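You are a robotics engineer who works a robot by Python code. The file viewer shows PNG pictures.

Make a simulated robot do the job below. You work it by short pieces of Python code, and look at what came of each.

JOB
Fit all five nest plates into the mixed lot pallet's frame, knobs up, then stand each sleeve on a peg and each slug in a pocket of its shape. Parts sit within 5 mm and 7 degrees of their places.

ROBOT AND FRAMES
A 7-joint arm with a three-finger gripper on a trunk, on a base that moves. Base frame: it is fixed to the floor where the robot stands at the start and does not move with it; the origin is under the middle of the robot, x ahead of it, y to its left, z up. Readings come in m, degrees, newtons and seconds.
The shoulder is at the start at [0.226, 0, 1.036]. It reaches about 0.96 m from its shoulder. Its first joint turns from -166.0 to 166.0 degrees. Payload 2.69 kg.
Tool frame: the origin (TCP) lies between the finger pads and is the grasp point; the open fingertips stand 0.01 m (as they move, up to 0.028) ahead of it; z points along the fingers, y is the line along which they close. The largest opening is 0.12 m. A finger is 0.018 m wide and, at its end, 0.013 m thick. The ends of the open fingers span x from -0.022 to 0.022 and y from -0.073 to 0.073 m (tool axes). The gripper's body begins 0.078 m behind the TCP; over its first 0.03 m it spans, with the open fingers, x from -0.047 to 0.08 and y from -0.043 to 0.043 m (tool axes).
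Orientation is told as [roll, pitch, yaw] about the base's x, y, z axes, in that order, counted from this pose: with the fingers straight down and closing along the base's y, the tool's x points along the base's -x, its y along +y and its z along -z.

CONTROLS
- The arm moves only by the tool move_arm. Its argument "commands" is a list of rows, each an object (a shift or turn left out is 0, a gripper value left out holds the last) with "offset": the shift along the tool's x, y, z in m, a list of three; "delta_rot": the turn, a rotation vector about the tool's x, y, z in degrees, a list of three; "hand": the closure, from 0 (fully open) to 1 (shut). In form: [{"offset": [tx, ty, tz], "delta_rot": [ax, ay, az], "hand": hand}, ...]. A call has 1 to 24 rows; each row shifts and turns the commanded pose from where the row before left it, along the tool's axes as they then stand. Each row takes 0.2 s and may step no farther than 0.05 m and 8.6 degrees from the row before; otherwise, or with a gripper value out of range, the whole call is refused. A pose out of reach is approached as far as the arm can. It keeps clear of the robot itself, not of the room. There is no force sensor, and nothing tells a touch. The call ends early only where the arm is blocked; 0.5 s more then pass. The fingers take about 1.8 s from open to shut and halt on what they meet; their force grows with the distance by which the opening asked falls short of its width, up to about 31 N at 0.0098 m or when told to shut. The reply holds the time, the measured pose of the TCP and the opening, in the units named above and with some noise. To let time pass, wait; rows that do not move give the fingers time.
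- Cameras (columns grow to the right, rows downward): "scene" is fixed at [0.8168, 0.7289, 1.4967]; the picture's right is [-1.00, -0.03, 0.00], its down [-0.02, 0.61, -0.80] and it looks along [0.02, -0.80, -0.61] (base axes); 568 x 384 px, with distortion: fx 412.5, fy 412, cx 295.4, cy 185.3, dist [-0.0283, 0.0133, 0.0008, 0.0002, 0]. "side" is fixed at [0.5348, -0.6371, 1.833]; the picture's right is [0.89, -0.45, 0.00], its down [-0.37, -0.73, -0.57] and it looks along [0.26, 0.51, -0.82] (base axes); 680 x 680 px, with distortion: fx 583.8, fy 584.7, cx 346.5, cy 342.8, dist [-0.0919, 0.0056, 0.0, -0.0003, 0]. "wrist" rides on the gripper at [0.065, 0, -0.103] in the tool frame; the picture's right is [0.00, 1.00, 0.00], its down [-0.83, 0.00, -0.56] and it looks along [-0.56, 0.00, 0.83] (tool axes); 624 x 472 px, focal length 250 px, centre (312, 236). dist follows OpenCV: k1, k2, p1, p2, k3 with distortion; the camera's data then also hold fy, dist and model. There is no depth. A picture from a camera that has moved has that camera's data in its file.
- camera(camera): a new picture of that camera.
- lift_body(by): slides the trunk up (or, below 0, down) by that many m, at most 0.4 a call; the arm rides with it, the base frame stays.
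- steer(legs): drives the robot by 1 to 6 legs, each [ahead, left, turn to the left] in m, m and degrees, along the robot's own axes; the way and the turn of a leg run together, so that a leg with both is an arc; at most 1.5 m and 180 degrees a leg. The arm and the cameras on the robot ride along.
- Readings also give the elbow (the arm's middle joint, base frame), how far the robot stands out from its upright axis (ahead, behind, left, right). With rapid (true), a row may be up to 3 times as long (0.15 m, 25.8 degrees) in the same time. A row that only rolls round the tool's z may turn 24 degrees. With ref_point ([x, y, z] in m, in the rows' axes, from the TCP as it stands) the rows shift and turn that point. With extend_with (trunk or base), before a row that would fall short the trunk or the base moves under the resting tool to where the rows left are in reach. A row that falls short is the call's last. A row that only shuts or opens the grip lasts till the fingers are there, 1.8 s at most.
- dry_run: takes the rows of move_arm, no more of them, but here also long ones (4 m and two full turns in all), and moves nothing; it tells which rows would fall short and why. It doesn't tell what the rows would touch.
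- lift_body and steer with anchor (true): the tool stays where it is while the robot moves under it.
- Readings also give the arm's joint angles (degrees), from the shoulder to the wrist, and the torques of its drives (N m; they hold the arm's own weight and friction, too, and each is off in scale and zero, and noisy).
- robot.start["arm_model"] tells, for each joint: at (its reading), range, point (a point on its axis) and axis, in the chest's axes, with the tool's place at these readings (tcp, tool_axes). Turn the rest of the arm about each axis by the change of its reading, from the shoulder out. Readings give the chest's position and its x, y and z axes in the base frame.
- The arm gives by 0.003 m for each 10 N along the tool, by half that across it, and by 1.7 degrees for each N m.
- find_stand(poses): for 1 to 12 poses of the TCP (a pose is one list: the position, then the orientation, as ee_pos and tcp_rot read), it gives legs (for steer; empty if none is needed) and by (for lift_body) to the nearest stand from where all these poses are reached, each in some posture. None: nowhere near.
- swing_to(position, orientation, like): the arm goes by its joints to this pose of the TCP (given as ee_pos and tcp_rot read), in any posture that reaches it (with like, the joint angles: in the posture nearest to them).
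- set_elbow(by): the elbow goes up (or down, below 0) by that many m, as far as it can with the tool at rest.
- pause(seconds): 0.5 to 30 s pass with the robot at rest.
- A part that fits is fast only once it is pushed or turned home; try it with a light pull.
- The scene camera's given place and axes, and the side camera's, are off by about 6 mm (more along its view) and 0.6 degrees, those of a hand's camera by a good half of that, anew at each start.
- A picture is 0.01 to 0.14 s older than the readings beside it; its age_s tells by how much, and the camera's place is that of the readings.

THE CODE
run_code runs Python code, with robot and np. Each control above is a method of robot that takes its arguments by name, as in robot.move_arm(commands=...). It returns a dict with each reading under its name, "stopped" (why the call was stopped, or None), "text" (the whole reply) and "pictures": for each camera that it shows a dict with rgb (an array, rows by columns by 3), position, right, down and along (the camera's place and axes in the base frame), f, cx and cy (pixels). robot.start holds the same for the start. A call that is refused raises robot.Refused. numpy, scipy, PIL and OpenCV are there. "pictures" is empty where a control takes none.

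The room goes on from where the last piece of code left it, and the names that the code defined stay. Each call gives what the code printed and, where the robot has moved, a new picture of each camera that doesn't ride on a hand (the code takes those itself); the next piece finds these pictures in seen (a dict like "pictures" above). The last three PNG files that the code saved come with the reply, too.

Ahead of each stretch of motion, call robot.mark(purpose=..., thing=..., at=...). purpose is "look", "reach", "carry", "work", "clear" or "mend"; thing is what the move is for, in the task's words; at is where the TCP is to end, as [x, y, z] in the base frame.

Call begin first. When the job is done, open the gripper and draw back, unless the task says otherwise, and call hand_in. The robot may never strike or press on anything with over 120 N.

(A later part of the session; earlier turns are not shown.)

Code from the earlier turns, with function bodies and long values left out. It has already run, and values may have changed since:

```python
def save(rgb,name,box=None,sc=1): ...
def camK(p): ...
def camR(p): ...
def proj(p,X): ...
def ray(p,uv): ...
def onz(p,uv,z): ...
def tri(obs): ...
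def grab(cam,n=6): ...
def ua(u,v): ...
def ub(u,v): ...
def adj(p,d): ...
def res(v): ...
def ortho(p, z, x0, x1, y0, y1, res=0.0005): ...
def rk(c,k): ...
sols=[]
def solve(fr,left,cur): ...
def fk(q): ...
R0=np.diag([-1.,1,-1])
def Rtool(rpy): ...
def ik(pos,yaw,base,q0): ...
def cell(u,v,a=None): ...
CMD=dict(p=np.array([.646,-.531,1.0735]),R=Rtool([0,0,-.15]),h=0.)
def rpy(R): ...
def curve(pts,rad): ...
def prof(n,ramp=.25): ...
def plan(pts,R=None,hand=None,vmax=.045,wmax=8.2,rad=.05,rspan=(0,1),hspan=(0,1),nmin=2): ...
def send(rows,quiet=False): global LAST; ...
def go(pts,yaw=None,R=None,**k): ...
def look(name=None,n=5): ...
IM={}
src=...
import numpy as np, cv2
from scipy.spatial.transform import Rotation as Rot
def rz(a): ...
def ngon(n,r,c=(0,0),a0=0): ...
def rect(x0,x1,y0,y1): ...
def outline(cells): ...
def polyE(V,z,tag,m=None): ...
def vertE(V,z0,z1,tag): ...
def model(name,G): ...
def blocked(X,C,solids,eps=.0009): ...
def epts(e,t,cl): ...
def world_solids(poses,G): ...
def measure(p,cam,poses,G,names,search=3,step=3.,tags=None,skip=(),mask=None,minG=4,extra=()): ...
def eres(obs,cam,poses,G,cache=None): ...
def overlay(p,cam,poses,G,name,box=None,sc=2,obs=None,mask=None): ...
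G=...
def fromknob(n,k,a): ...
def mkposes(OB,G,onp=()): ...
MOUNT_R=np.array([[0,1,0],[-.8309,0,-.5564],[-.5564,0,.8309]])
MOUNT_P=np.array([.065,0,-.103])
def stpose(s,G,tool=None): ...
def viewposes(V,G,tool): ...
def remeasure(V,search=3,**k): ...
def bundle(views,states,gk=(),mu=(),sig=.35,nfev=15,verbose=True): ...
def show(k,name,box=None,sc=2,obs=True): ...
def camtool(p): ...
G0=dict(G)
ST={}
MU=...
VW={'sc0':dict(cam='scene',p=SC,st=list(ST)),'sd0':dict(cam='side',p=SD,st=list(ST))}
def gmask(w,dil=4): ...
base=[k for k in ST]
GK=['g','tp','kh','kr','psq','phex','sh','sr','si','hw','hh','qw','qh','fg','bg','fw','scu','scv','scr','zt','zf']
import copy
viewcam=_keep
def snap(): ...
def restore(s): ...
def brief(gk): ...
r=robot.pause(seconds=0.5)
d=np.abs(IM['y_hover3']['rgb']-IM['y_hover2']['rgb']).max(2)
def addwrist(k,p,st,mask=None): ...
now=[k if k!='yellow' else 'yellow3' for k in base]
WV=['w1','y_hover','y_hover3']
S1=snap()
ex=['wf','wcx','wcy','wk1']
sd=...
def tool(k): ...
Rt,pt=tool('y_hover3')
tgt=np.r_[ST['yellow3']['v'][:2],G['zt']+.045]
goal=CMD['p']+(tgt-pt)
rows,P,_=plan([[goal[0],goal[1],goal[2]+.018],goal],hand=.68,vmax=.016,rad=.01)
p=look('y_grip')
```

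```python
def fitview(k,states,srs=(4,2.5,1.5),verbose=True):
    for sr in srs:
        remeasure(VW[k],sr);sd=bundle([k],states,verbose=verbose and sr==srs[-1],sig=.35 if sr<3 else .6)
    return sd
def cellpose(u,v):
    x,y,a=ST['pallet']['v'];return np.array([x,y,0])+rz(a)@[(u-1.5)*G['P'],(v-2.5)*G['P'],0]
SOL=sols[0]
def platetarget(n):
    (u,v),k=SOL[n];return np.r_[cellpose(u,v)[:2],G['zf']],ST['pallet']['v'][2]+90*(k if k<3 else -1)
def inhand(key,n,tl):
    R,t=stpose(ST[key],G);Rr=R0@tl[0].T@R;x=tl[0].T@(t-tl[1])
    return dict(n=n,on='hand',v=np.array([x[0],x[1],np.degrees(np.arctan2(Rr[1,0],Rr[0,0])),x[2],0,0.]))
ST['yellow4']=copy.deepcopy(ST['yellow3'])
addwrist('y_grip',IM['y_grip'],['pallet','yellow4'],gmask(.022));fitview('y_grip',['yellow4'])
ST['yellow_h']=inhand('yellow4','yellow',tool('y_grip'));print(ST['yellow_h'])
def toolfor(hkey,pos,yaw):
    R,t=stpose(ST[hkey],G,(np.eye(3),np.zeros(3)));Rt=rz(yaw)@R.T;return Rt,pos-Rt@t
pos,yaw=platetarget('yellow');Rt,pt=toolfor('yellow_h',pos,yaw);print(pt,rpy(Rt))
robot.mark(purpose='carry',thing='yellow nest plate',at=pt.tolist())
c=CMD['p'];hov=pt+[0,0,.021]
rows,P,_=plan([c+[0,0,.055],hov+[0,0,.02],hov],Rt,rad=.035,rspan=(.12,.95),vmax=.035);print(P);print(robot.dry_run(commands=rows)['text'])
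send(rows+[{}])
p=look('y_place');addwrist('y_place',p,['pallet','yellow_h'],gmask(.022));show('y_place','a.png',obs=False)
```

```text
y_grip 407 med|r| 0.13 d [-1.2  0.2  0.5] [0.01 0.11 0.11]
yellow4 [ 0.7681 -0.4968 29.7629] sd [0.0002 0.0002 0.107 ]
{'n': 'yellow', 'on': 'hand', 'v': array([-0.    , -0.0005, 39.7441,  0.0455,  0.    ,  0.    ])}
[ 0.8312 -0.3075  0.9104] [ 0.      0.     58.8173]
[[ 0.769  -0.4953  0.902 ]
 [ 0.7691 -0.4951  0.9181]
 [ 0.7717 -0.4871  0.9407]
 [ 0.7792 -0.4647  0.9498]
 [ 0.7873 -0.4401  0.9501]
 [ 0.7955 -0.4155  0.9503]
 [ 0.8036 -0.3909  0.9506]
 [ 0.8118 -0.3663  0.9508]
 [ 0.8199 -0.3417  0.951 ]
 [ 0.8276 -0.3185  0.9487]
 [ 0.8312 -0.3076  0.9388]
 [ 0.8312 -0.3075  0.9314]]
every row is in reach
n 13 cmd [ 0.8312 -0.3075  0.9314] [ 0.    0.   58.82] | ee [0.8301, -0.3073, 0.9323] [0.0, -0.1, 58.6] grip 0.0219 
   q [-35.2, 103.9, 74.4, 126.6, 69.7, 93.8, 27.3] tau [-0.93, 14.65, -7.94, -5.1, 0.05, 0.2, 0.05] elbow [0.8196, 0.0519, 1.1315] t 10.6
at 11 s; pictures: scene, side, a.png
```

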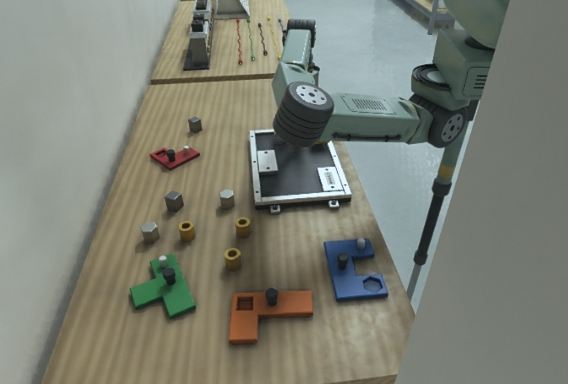

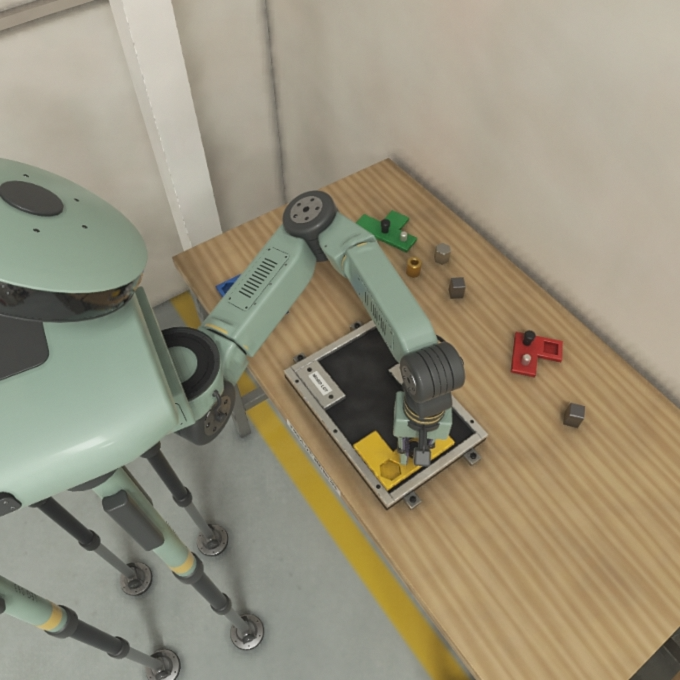

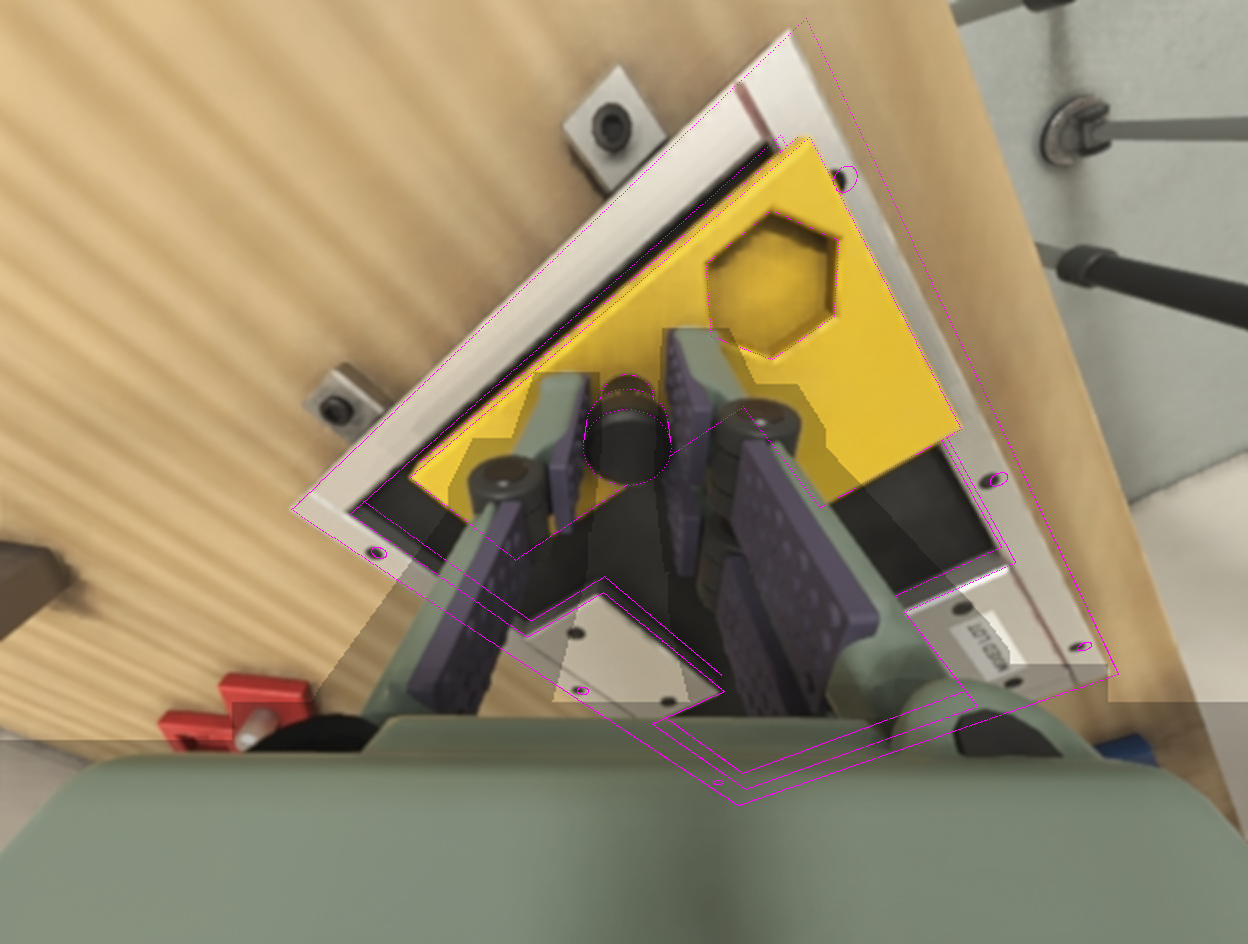

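```python
def gmask(w,dil=3):
    m=np.zeros((472,624),np.uint8);m[376:]=1;m[357:,122:510]=1
    cv2.ellipse(m,(492,385),(54,48),0,0,360,1,-1)
    cam=dict(f=250.2,cx=312.,cy=236.,position=MOUNT_P+np.array([0,-.001,0]));cam['right'],cam['down'],cam['along']=MOUNT_R
    tip=.028-.018*np.clip((w-.05)/.07,0,1)**2
    for sg,xs in((-1,(-.009,.009)),(1,(-.022,.022))):
        def bx(y0,y1,z0,z1,e=0): return [[x,sg*y,z] for x in(xs[0]-e,xs[1]+e) for y in(y0,y1) for z in(z0,z1)]
        kn=bx(w/2+.003,w/2+.019,tip-.054,tip-.04,.001)
        for pts in(bx(w/2,w/2+.013,tip-.04,tip),kn,bx(w/2+.002,w/2+.017,tip-.056,tip-.05)+bx(.019,.033,-.072,-.068,.0)):
            cv2.fillConvexPoly(m,cv2.convexHull(np.round(proj(cam,pts)).astype(np.int32)),1)
    return cv2.dilate(m,np.ones((2*dil+1,)*2,np.uint8))>0
VW['y_place']['mask']=gmask(.022);VW['y_grip']['mask']=gmask(.022);VW['y_place']['st']=['pallet','yellow_h','red']
VW['y_place']['sig']=np.array([.003]*3+[.006]*3)
fitview('y_place',['yellow_h'],(7,5,3,2))
VW['y_place']['sig']=np.array([.0007]*3+[.002]*3)
WV=['w1','y_hover','y_hover3','y_grip','y_place']
G0['fh']=.01
for sr in(2,1.5):
    for k in WV: remeasure(VW[k],sr)
    bundle(list(VW),list(ST),gk=GK+['ks','khh'],mu=['scene','side','wrist'],verbose=sr<2)
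show('y_place','a.png',(130,0,600,380),3)
save(IM['y_place']['rgb'],'b.png',(400,180,580,360),7)
save(IM['y_grip']['rgb'],'c.png',(480,80,624,390),4)
```

```text
y_place 749 med|r| 0.33 d [-3.3  0.8  1.2] [-0.15 -0.14  0.06]
yellow_h [-0.0002 -0.0005 40.1016  0.0453 -0.0114 -0.347 ] sd [0.0001 0.0001 0.0831 0.0001 0.1037 0.1803]
sc0 1123 med|r| 0.22
sd0 1360 med|r| 0.20
w1 293 med|r| 0.21 d [-0.4 -0.3 -0.9] [ 0.01 -0.07 -0.  ]
y_hover 513 med|r| 0.17 d [-0.7 -0.8  0.3] [ 0.09 -0.02 -0.05]
y_hover3 391 med|r| 0.19 d [2.  0.9 0.1] [-0.09  0.16  0.03]
y_grip 474 med|r| 0.13 d [-0.7 -0.   0.2] [ 0.08 -0.04 -0.03]
y_place 721 med|r| 0.22 d [-0.3  0.   0.3] [-0.08 -0.11  0.07]
{'g': (0.71, np.float64(0.04)), 'tp': (9.54, np.float64(0.22)), 'kh': (29.08, np.float64(0.17)), 'kr': (11.12, np.float64(0.05)), 'psq': (29.86, np.float64(0.32)), 'phex': (33.49, np.float64(0.06)), 'sh': (31.86, np.float64(0.31)), 'sr': (16.08, np.float64(0.18)), 'si': (8.64, np.float64(0.22)), 'hw': (32.25, np.float64(0.27)), 'hh': (33.71, np.float64(0.31)), 'qw': (27.83, np.float64(0.25)), 'qh': (37.7, np.float64(0.41)), 'fg': (-0.11, np.float64(0.13)), 'bg': (0.71, np.float64(0.13)), 'fw': (16.51, np.float64(0.07)), 'scu': (108.65, np.float64(0.15)), 'scv': (129.5, np.float64(0.15)), 'scr': (3.29, np.float64(0.06)), 'zt': (850.55, np.float64(2.07)), 'zf': (864.81, np.float64(2.06)), 'ks': (8.0, np.float64(3.0)), 'khh': (12.0, np.float64(3.0))}
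scene [ 0.7  8.6 -0.8] [ 0.55  0.01 -0.3 ] sd [2.8 1.4 2.2]
side [0.1 4.9 0.7] [ 0.1  -0.23 -0.08] sd [1.5 1.3 2.3]
wrist [-1.3  1.1 -0.3] [ 0.37  0.24 -0.16] sd [0.8 0.7 2. ]
pallet [ 0.84   -0.1793  8.6382] sd [0.0008 0.0008 0.143 ]
yellow [ 0.8291 -0.5084 27.7971] sd [0.0008 0.0008 0.1911]
orange [0.8713 0.271  3.5604] sd [0.0017 0.0011 0.2274]
green [ 1.0694  0.2285 30.4675] sd [0.0016 0.0014 0.2339]
blue [0.7373 0.1823 7.6033] sd [0.0015 0.0009 0.2376]
red [  1.1758  -0.1852 -40.9893] sd [0.001  0.0015 0.253 ]
sleeve_1 [ 0.9481  0.0791 12.4082] sd [0.0013 0.0011 4.9081]
sleeve_2 [ 1.0691  0.0943 10.8031] sd [0.0014 0.0013 5.3407]
sleeve_3 [ 0.9574  0.1724 10.8975] sd [0.0015 0.0012 5.0829]
hex_1 [  0.998   -0.0155 -15.8155] sd [0.0011 0.0012 0.9578]
hex_2 [1.1484 0.101  1.8865] sd [0.0014 0.0015 1.451 ]
sq_1 [  1.1211  -0.0021 -22.29  ] sd [0.0012 0.0014 1.525 ]
sq_2 [ 1.1505 -0.3661 45.8958] sd [0.0009 0.0014 1.3364]
yellow2 [ 0.772  -0.496  29.8326] sd [0.0008 0.0007 0.1632]
yellow3 [ 0.7737 -0.4947 29.7571] sd [0.0008 0.0007 0.1711]
yellow4 [ 0.7705 -0.4956 29.6964] sd [0.0008 0.0008 0.1682]
yellow_h [-0.0017  0.0011 40.1291  0.0445  0.052  -0.1344] sd [0.0008 0.0008 0.1684 0.0021 0.1201 0.194 ]
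at 11 s; pictures: a.png, b.png, c.png
```

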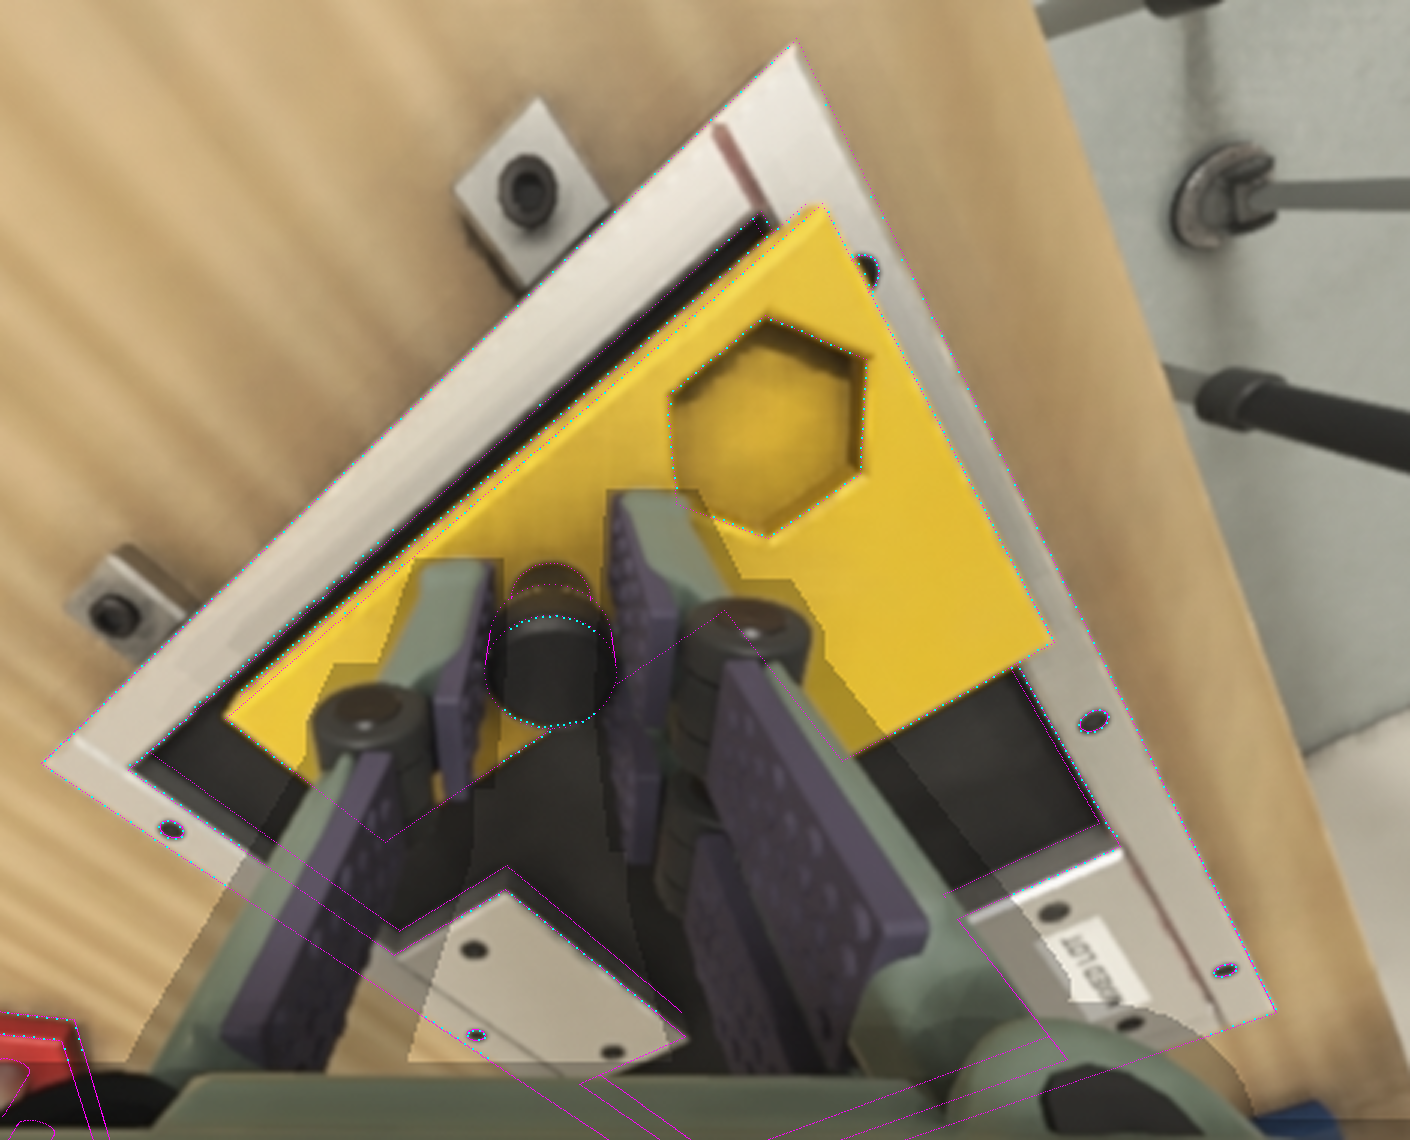

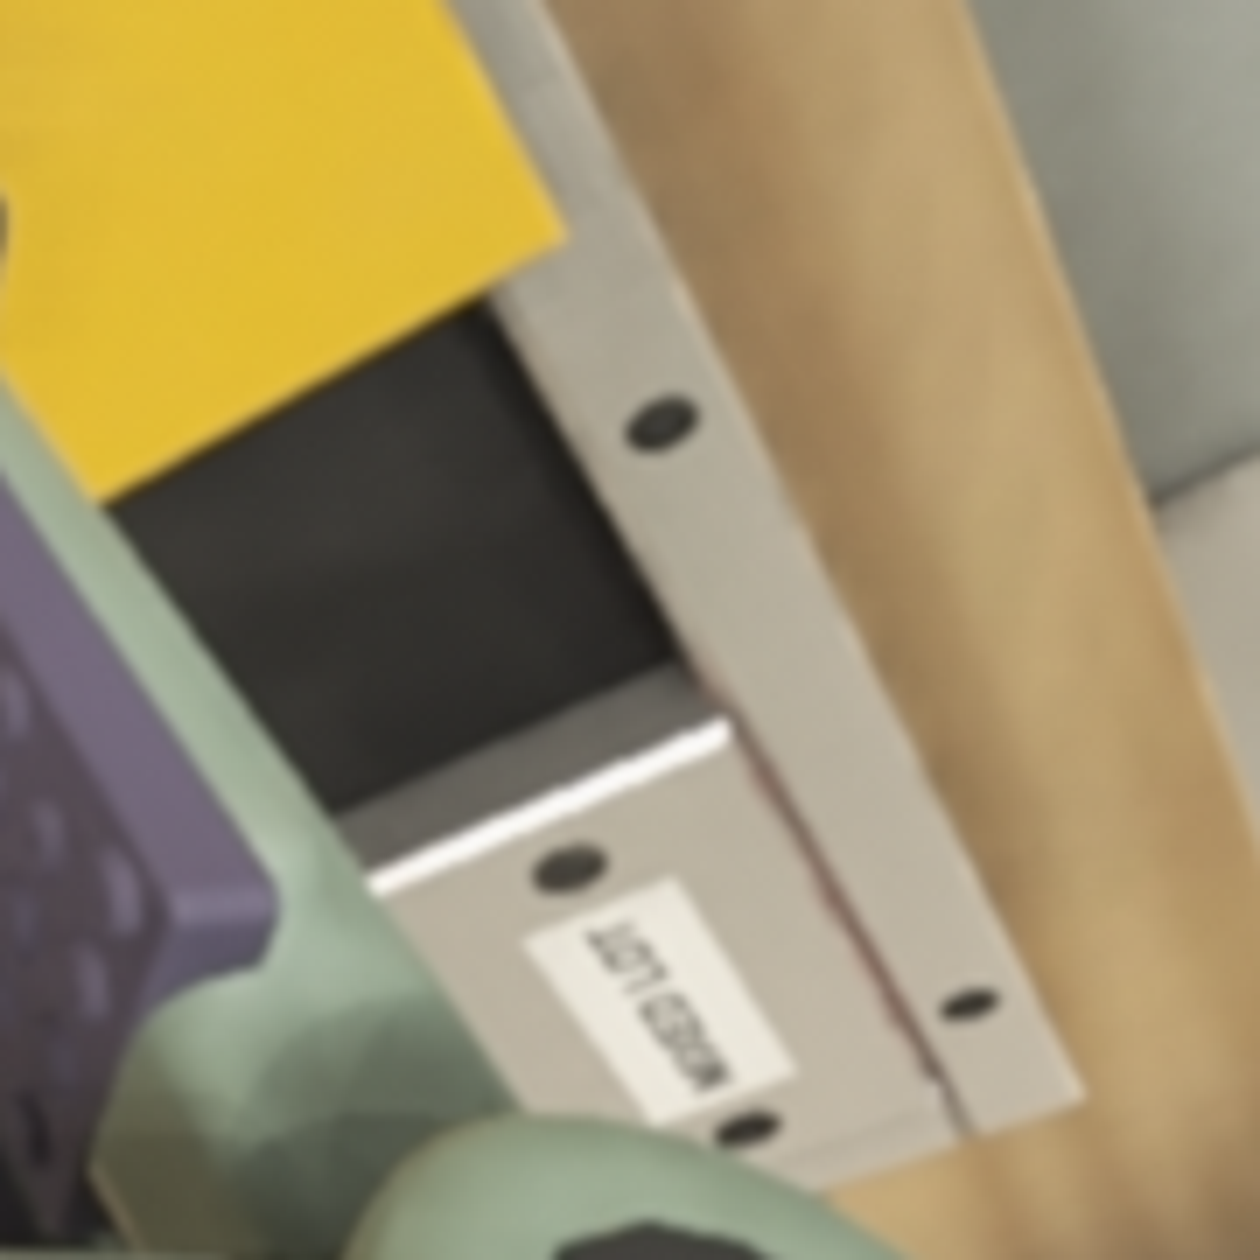

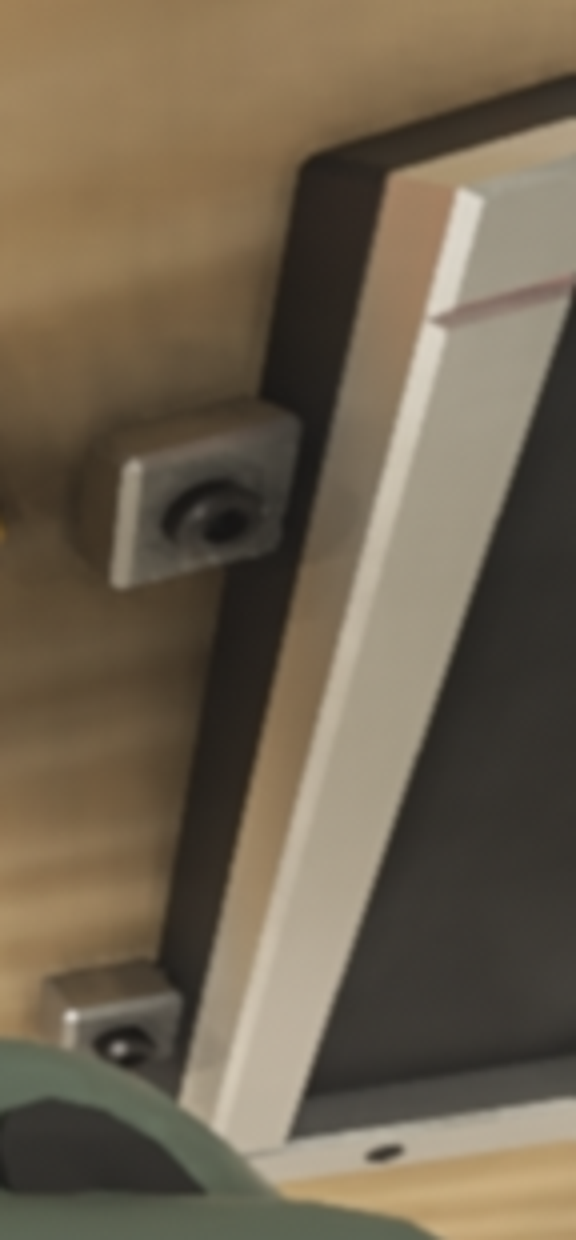

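```python
src=src.replace('''def polyE(V,z,tag,m=None):
    return [('l',np.r_[V[i],z],np.r_[V[(i+1)%len(V)],z],tag) for i in range(len(V))]''',
'''def polyE(V,z,tag,c=None,sg=1):
    E=[]
    for i in range(len(V)):
        d=V[(i+1)%len(V)]-V[i];d=d/np.hypot(*d)
        E.append(('l',np.r_[V[i],z],np.r_[V[(i+1)%len(V)],z],tag)+(() if c is None else (sg*np.array([d[1],-d[0],0]),c)))
    return E''')
src=src.replace("E+=polyE(V,tp,'top')+polyE(V,0,'bot')","E+=polyE(V,tp,'top',G['cp'])+polyE(V,0,'bot',-G['cb'])")
src=src.replace("c,45),tp,'pocket')","c,45),tp,'pocket',G['cq'],-1)").replace("G['ha_'+kind]),tp,'pocket')","G['ha_'+kind]),tp,'pocket',G['cq'],-1)")
src=src.replace("polyE(inner,h,'fin')","polyE(inner,h,'fin',G['cf'],-1)").replace("b+w),h,'fout')","b+w),h,'fout',G['cf'])+polyE(rect(-a-w,a+w,-b-w,b+w),0,'foutb')")
src=src.replace("polyE(V,h,'stop')","polyE(V,h,'stop',G['cs'])")
src=src.replace("def epts(e,t,cl):","def epts(e,t,cl,sharp=False):").replace('''    if e[0]=='l': return e[1]+np.outer(t,e[2]-e[1]),np.tile((e[2]-e[1])/np.linalg.norm(e[2]-e[1]),(len(t),1))''',
'''    if e[0]=='l':
        x=e[1]+np.outer(t,e[2]-e[1])
        if len(e)>4 and not sharp:
            v=cl-e[1];x=x-(e[4]*e[5] if (v@e[4]<-v[2] and e[3]!='bot') else np.array([0,0,e[5]]))
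        return x,np.tile((e[2]-e[1])/np.linalg.norm(e[2]-e[1]),(len(t),1))''')
src=src.replace("recs.append((np.full(len(tt),i),tt,x@R.T+t,d@R.T))","recs.append((np.full(len(tt),i),tt,x@R.T+t,d@R.T,epts(e,tt,cl,True)[0]@R.T+t))").replace("I,T,X,D=[np","I,T,X,D,XS=[np").replace("~blocked(X[ok],C,sol)","~blocked(XS[ok],C,sol)")
src=src.replace("obs.append(dict(n=n,i=i,tag=E[i][3],","obs.append(dict(n=n,i=i,tag=E[i][3]+('F' if len(E[i])>4 and (cl-E[i][1])@E[i][4]>0 else ''),")
src=src.replace('''        X=[]
        for e in model(n,G)[0]:''','''        X=[];XS=[]
        for e in model(n,G)[0]:''').replace('''(C-t)@R)[0]@R.T+t)
        X=np.concatenate(X);X=X[(X-C)@cam['along']>.02]
        if len(X): dots(proj(cam,X[~blocked(X,C,sol)]),(255,0,255))''','''(C-t)@R)[0]@R.T+t);XS.append(epts(e,np.linspace(-1 if e[0]=='s' else 0,1,k),(C-t)@R,True)[0]@R.T+t)
        X=np.concatenate(X);XS=np.concatenate(XS);w=(X-C)@cam['along']>.02;X=X[w];XS=XS[w]
        if len(X): dots(proj(cam,X[~blocked(XS,C,sol)]),(255,0,255))''')
# the two fixed blocks carry two screws each
src=src.replace("        for su in(-1,1):\n","        for c in((1.5*P,G['bsv']),(1.5*P,-G['bsv']),(-1.5*P,2*P+G['bsv']),(-1.5*P,2*P-G['bsv'])): E.append(('c',np.array([c[0],c[1],h+G['sch']]),G['bsr'],'screw'))\n        for su in(-1,1):\n")
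exec(src)
G.update(cp=.0008,cb=.0005,cq=.0008,cf=.0013,cs=.001,bsv=.037,bsr=.0038,sch=.0003,fh=.0105);G['zf']+=.0007;G0.update({k:G[k] for k in('cp','cb','cq','cf','cs','bsv','bsr','fh')})
GS=dict(cp=.0007,cb=.0007,cq=.0007,cf=.0007,cs=.0007)
SKIP=('stemb','pegb','knobb');TAGW=dict(botF=.6,bot=.3,sbot=.5,topF=.4,foutF=.6,finb=.3,foutb=.4,stopF=.5,pocketF=.7)
GK=['g','tp','kh','kr','psq','phex','sh','sr','si','hw','hh','qw','qh','fg','bg','fw','scu','scv','scr','zt','zf','cp','cb','cq','cf','cs','bsv','bsr','fh']
for sr in(2.5,1.5,1.2):
    for k in VW: remeasure(VW[k],sr,step=3 if k in WV else 2)
    bundle(list(VW),list(ST),gk=GK,mu=['scene','side','wrist'],verbose=sr<1.3,sig=.25)
show('y_place','a.png',(130,0,600,380),3)
def relerr(view,hkey,pos,yaw):
    tl=tool(view);R,t=stpose(ST[hkey],G,tl);e=Rot.from_matrix(R@rz(yaw).T).as_rotvec(degrees=True)
    return t-pos,e
print(relerr('y_place','yellow_h',*platetarget('yellow')))
```

```text
sc0 1229 med|r| 0.21
sd0 1214 med|r| 0.15
w1 350 med|r| 0.26 d [-0.5 -0.2 -0.7] [-0.02 -0.03  0.01]
y_hover 607 med|r| 0.15 d [-0.  -0.6  0.3] [ 0.04  0.04 -0.01]
y_hover3 474 med|r| 0.09 d [0.9 0.5 0. ] [-0.06  0.07  0.04]
y_grip 555 med|r| 0.12 d [-0.3 -0.1  0.1] [ 0.1  -0.06 -0.07]
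y_place 684 med|r| 0.20 d [-0.2  0.   0.3] [-0.04 -0.09  0.05]
{'g': (0.67, np.float64(0.04)), 'tp': (10.89, np.float64(0.45)), 'kh': (27.96, np.float64(0.39)), 'kr': (11.23, np.float64(0.04)), 'psq': (29.2, np.float64(0.3)), 'phex': (33.58, np.float64(0.05)), 'sh': (32.54, np.float64(0.32)), 'sr': (15.91, np.float64(0.1)), 'si': (8.48, np.float64(0.14)), 'hw': (32.33, np.float64(0.23)), 'hh': (35.53, np.float64(0.54)), 'qw': (27.8, np.float64(0.2)), 'qh': (39.82, np.float64(0.62)), 'fg': (0.01, np.float64(0.1)), 'bg': (1.38, np.float64(0.11)), 'fw': (16.48, np.float64(0.05)), 'scu': (108.46, np.float64(0.12)), 'scv': (129.79, np.float64(0.12)), 'scr': (3.33, np.float64(0.05)), 'zt': (849.79, np.float64(2.06)), 'zf': (864.83, np.float64(2.05)), 'cp': (0.83, np.float64(0.38)), 'cb': (0.46, np.float64(0.31)), 'cq': (1.22, np.float64(0.39)), 'cf': (1.47, np.float64(0.08)), 'cs': (1.61, np.float64(0.52)), 'bsv': (35.89, np.float64(0.16)), 'bsr': (3.73, np.float64(0.1)), 'fh': (10.69, np.float64(0.16))}
scene [ 1.4  9.8 -0.2] [ 0.55  0.05 -0.27] sd [2.7 1.2 2.1]
side [0.2 3.1 0.6] [ 0.16 -0.27 -0.02] sd [1.3 1.2 2.2]
wrist [-1.4  0.3 -0.1] [ 0.32  0.17 -0.17] sd [0.8 0.7 2. ]
pallet [ 0.8407 -0.1792  8.6671] sd [0.0008 0.0008 0.1396]
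yellow [ 0.8298 -0.5088 27.8482] sd [0.0008 0.0008 0.1741]
orange [0.8715 0.272  3.8085] sd [0.0017 0.001  0.2118]
green [ 1.0701  0.2298 30.4599] sd [0.0016 0.0013 0.2257]
blue [0.7375 0.1831 7.5627] sd [0.0015 0.0008 0.2097]
red [  1.177   -0.1844 -40.8685] sd [0.0009 0.0014 0.2326]
sleeve_1 [ 0.9489  0.0798 12.3408] sd [ 0.0013  0.0011 10.    ]
sleeve_2 [ 1.0699  0.095  10.7695] sd [ 0.0013  0.0013 10.    ]
sleeve_3 [ 0.9579  0.1731 10.8923] sd [ 0.0015  0.0011 10.    ]
hex_1 [  0.9988  -0.0145 -15.251 ] sd [0.0011 0.0011 0.7567]
hex_2 [1.1493 0.1022 3.085 ] sd [0.0014 0.0014 1.055 ]
sq_1 [  1.1221  -0.0011 -22.2565] sd [0.0012 0.0014 1.0861]
sq_2 [ 1.1517 -0.3659 45.764 ] sd [0.0008 0.0014 1.0188]
yellow2 [ 0.7727 -0.4966 29.8586] sd [0.0008 0.0007 0.1558]
yellow3 [ 0.773  -0.4957 29.7247] sd [0.0008 0.0007 0.1659]
yellow4 [ 0.7712 -0.4963 29.6197] sd [0.0008 0.0007 0.1663]
yellow_h [-0.0019  0.0003 40.1518  0.0449 -0.0407  0.235 ] sd [0.0008 0.0007 0.1586 0.002  0.0959 0.1463]
(array([-0.0044,  0.0005,  0.0232]), array([-0.1846, -0.0146,  0.1025]))
at 11 s; pictures: a.png
```

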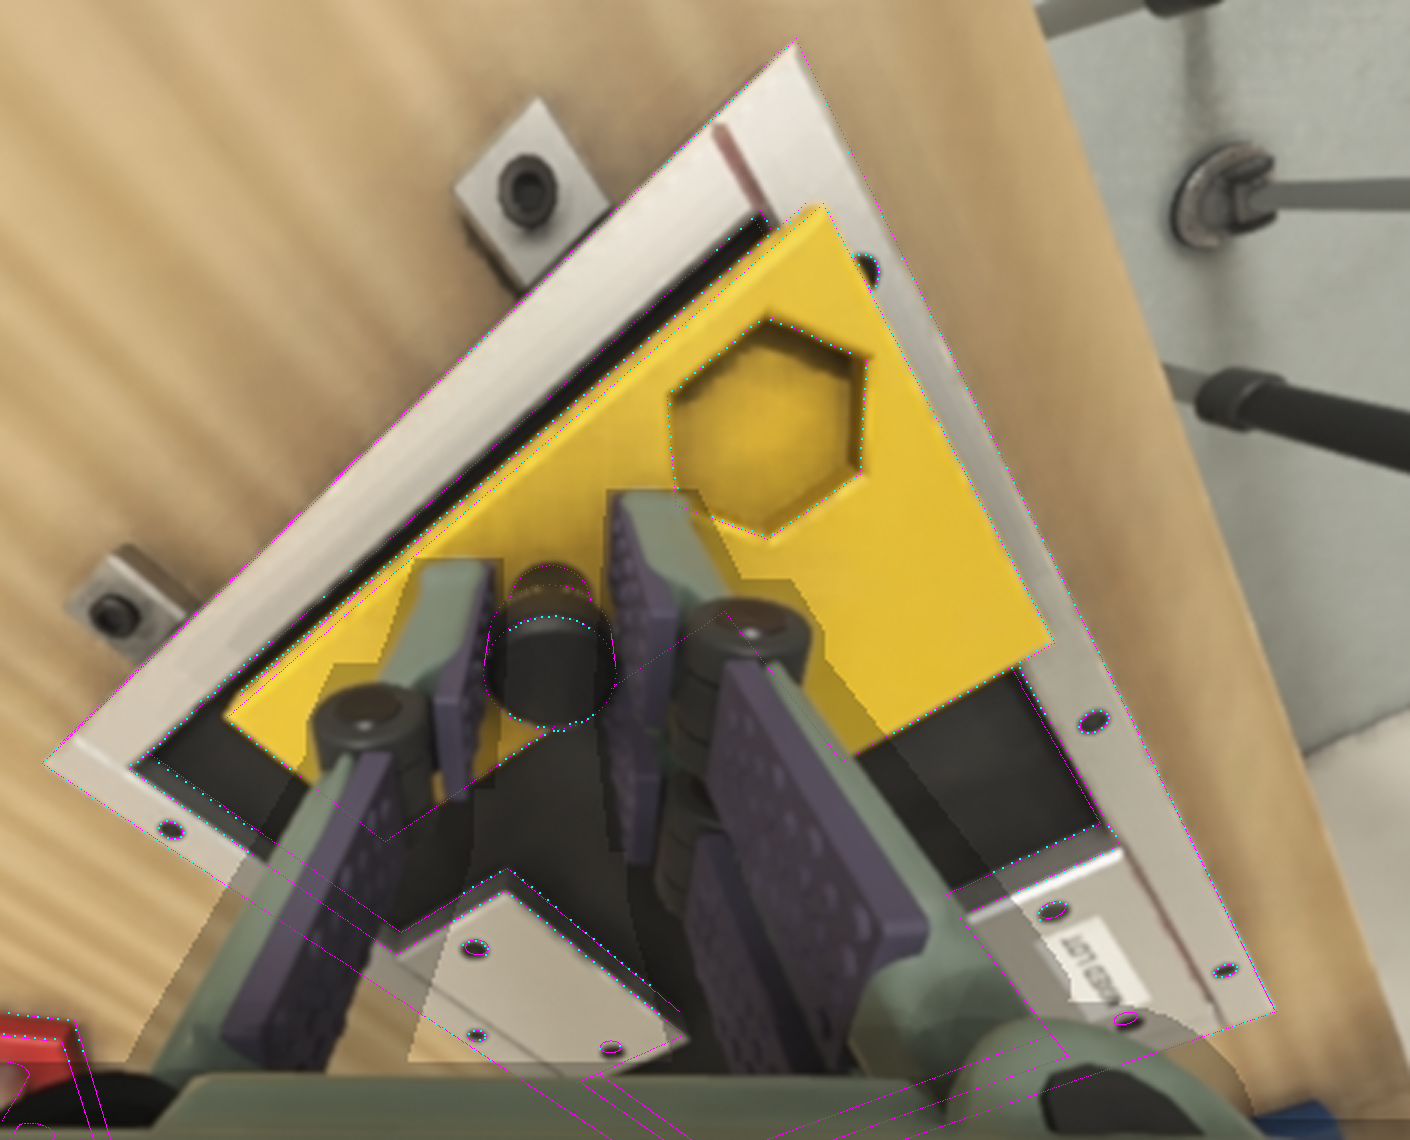

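```python
src=src.replace("h+G['sch']]),G['bsr']","h+G['bsh']]),G['bsr']")
src=src.replace("        S+=[(rect(-a-w,-a,","        for i in(2,3,4,7,8): e=E[i];E[i]=(e[0],e[1]+[0,0,G['bh']],e[2]+[0,0,G['bh']])+e[3:]\n        S+=[(rect(-a-w,-a,")
exec(src);G.update(bsh=.0015,bh=0.);G0.update(bsh=.0015,bh=0);GK+=['bsh','bh']
for sr in(2,1.2):
    for k in VW: remeasure(VW[k],sr,step=3 if k in WV else 2)
    bundle(list(VW),list(ST),gk=GK,mu=['scene','side','wrist'],verbose=False,sig=.25)
print({k:round(G[k]*1000,2) for k in GK})
def corrected(view,hkey,pos,yaw,tilt=True):
    "commanded pose that puts the held thing at pos, yaw"
    tl=tool(view);R,t=stpose(ST[hkey],G,tl);c=VW[view]['p']['cmd']
    e=Rot.from_matrix(rz(yaw)@R.T).as_rotvec()
    if not tilt: e[:2]=0
    dR=Rot.from_rotvec(e).as_matrix();pt=pos+dR@(tl[1]-t)
    return c['p']+(pt-tl[1]),dR@c['R']
pos,yaw=platetarget('yellow');print(relerr('y_place','yellow_h',pos,yaw))
pc,Rc=corrected('y_place','yellow_h',pos+[0,0,.013],yaw)
rows,_,_=plan([pc],Rc,vmax=.008);send(rows+[{}])
p=look('y_place2');addwrist('y_place2',p,['pallet','yellow_h','red'],gmask(.022));WV.append('y_place2')
fitview('y_place2',['yellow_h']);print(relerr('y_place2','yellow_h',pos,yaw));show('y_place2','a.png',(130,0,600,380),3)
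```

```text
{'g': 0.67, 'tp': 10.89, 'kh': 28.06, 'kr': 11.23, 'psq': 29.2, 'phex': 33.58, 'sh': 32.61, 'sr': 15.9, 'si': 8.48, 'hw': 32.3, 'hh': 35.48, 'qw': 27.82, 'qh': 39.79, 'fg': 0.14, 'bg': 0.11, 'fw': 16.52, 'scu': 108.49, 'scv': 130.01, 'scr': 3.4, 'zt': 849.63, 'zf': 864.55, 'cp': 0.74, 'cb': 0.49, 'cq': 1.12, 'cf': 1.55, 'cs': 1.55, 'bsv': 37.0, 'bsr': 4.24, 'fh': 10.55, 'bsh': 2.21, 'bh': 1.9}
(array([-0.0045,  0.0003,  0.0232]), array([-0.1893,  0.0002,  0.0784]))
n 3 cmd [ 0.8357 -0.308   0.9211] [ 0.1  -0.16 58.74] | ee [0.8358, -0.3078, 0.9227] [-0.2, -0.1, 58.5] grip 0.0219 
   q [-35.1, 103.2, 75.9, 126.3, 71.2, 93.2, 28.0] tau [-1.7, 14.81, -8.15, -4.88, 0.13, 0.16, -0.01] elbow [0.8247, 0.0531, 1.1296] t 11.4
y_place2 760 med|r| 0.18 d [-0.4  0.3 -0.2] [ 0.01 -0.02  0.04]
yellow_h [-0.0022 -0.0001 40.1859  0.045  -0.0707  0.1653] sd [0.0001 0.0001 0.0843 0.0001 0.1004 0.16  ]
(array([0.0011, 0.0003, 0.0133]), array([-0.1138, -0.0574, -0.0148]))
at 11 s; pictures: scene, side, a.png
```

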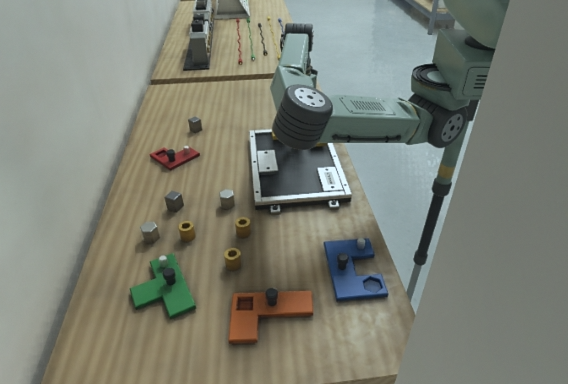

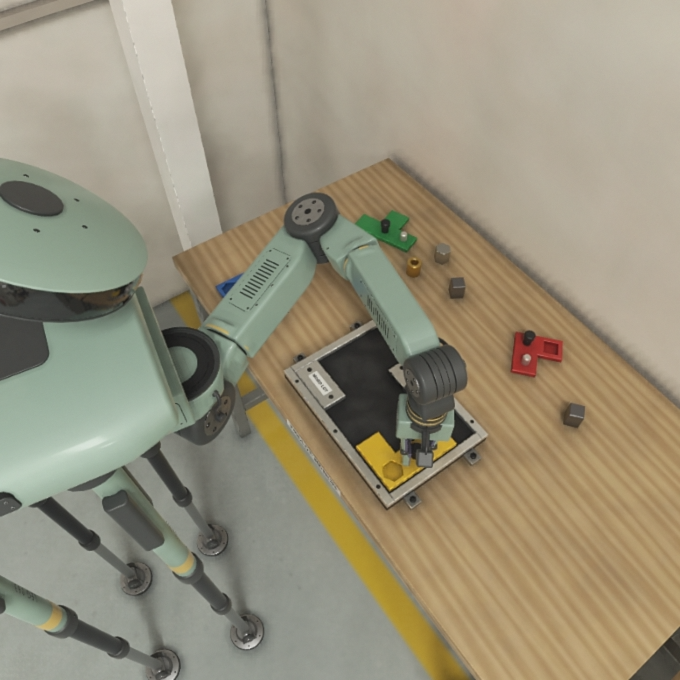

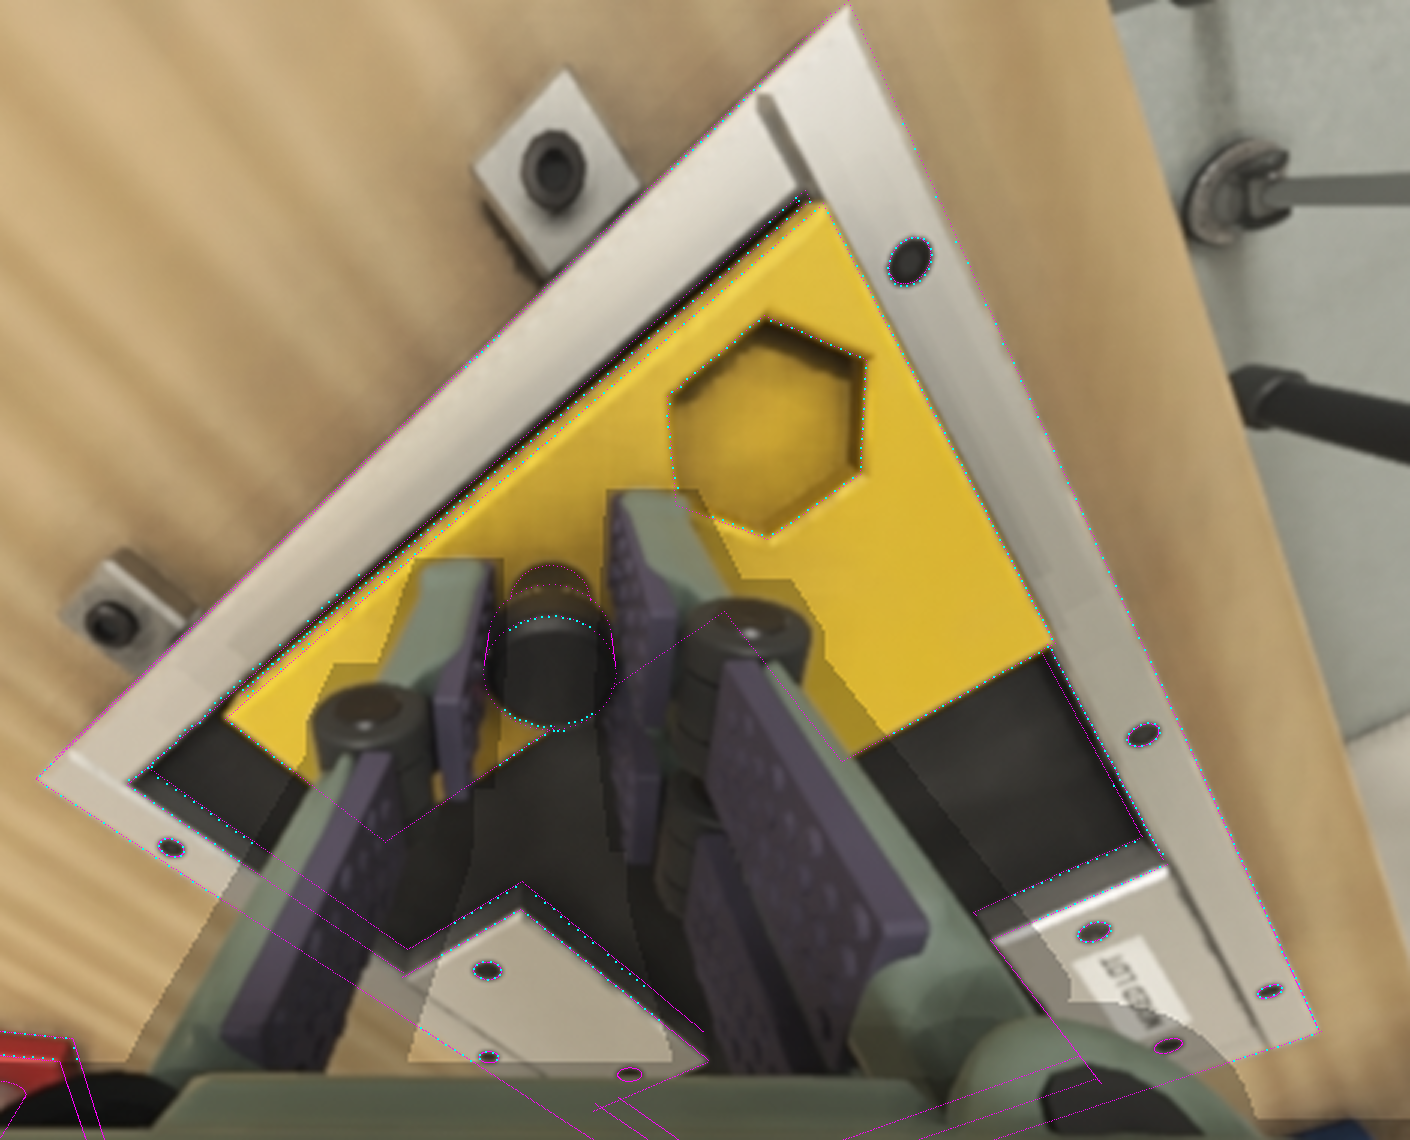

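```python
pc,Rc=corrected('y_place2','yellow_h',pos+[.0003,0,-.0003],yaw,tilt=False)
rows,P,_=plan([[pc[0],pc[1],CMD['p'][2]-.003],pc],Rc,vmax=.006,rad=.002);print(P);send(rows+[{}])
p=look('y_in');addwrist('y_in',p,['pallet','yellow_h','red'],gmask(.022));WV.append('y_in')
fitview('y_in',['yellow_h']);print(relerr('y_in','yellow_h',pos,yaw));show('y_in','a.png',(130,0,600,380),3,obs=False)
```

```text
[[ 0.835  -0.3083  0.917 ]
 [ 0.835  -0.3083  0.9117]
 [ 0.835  -0.3083  0.9075]]
n 4 cmd [ 0.835  -0.3083  0.9075] [ 0.1  -0.16 58.75] | ee [0.8352, -0.3089, 0.9114] [-0.1, -0.1, 58.5] grip 0.0219 
   q [-35.2, 102.5, 77.5, 126.9, 72.7, 92.4, 27.9] tau [-1.03, 12.24, -4.17, -3.99, 0.35, 0.04, -0.04] elbow [0.823, 0.0503, 1.1205] t 12.3
y_in 728 med|r| 0.27 d [-0.4  1.  -0.3] [-0.01 -0.03 -0.03]
yellow_h [-0.0021  0.0002 40.3818  0.0451 -0.2364  0.5112] sd [0.0001 0.0001 0.0869 0.0001 0.1008 0.1501]
(array([0.0008, 0.0012, 0.0016]), array([-0.2311,  0.2738,  0.1412]))
at 12 s; pictures: scene, side, a.png
```

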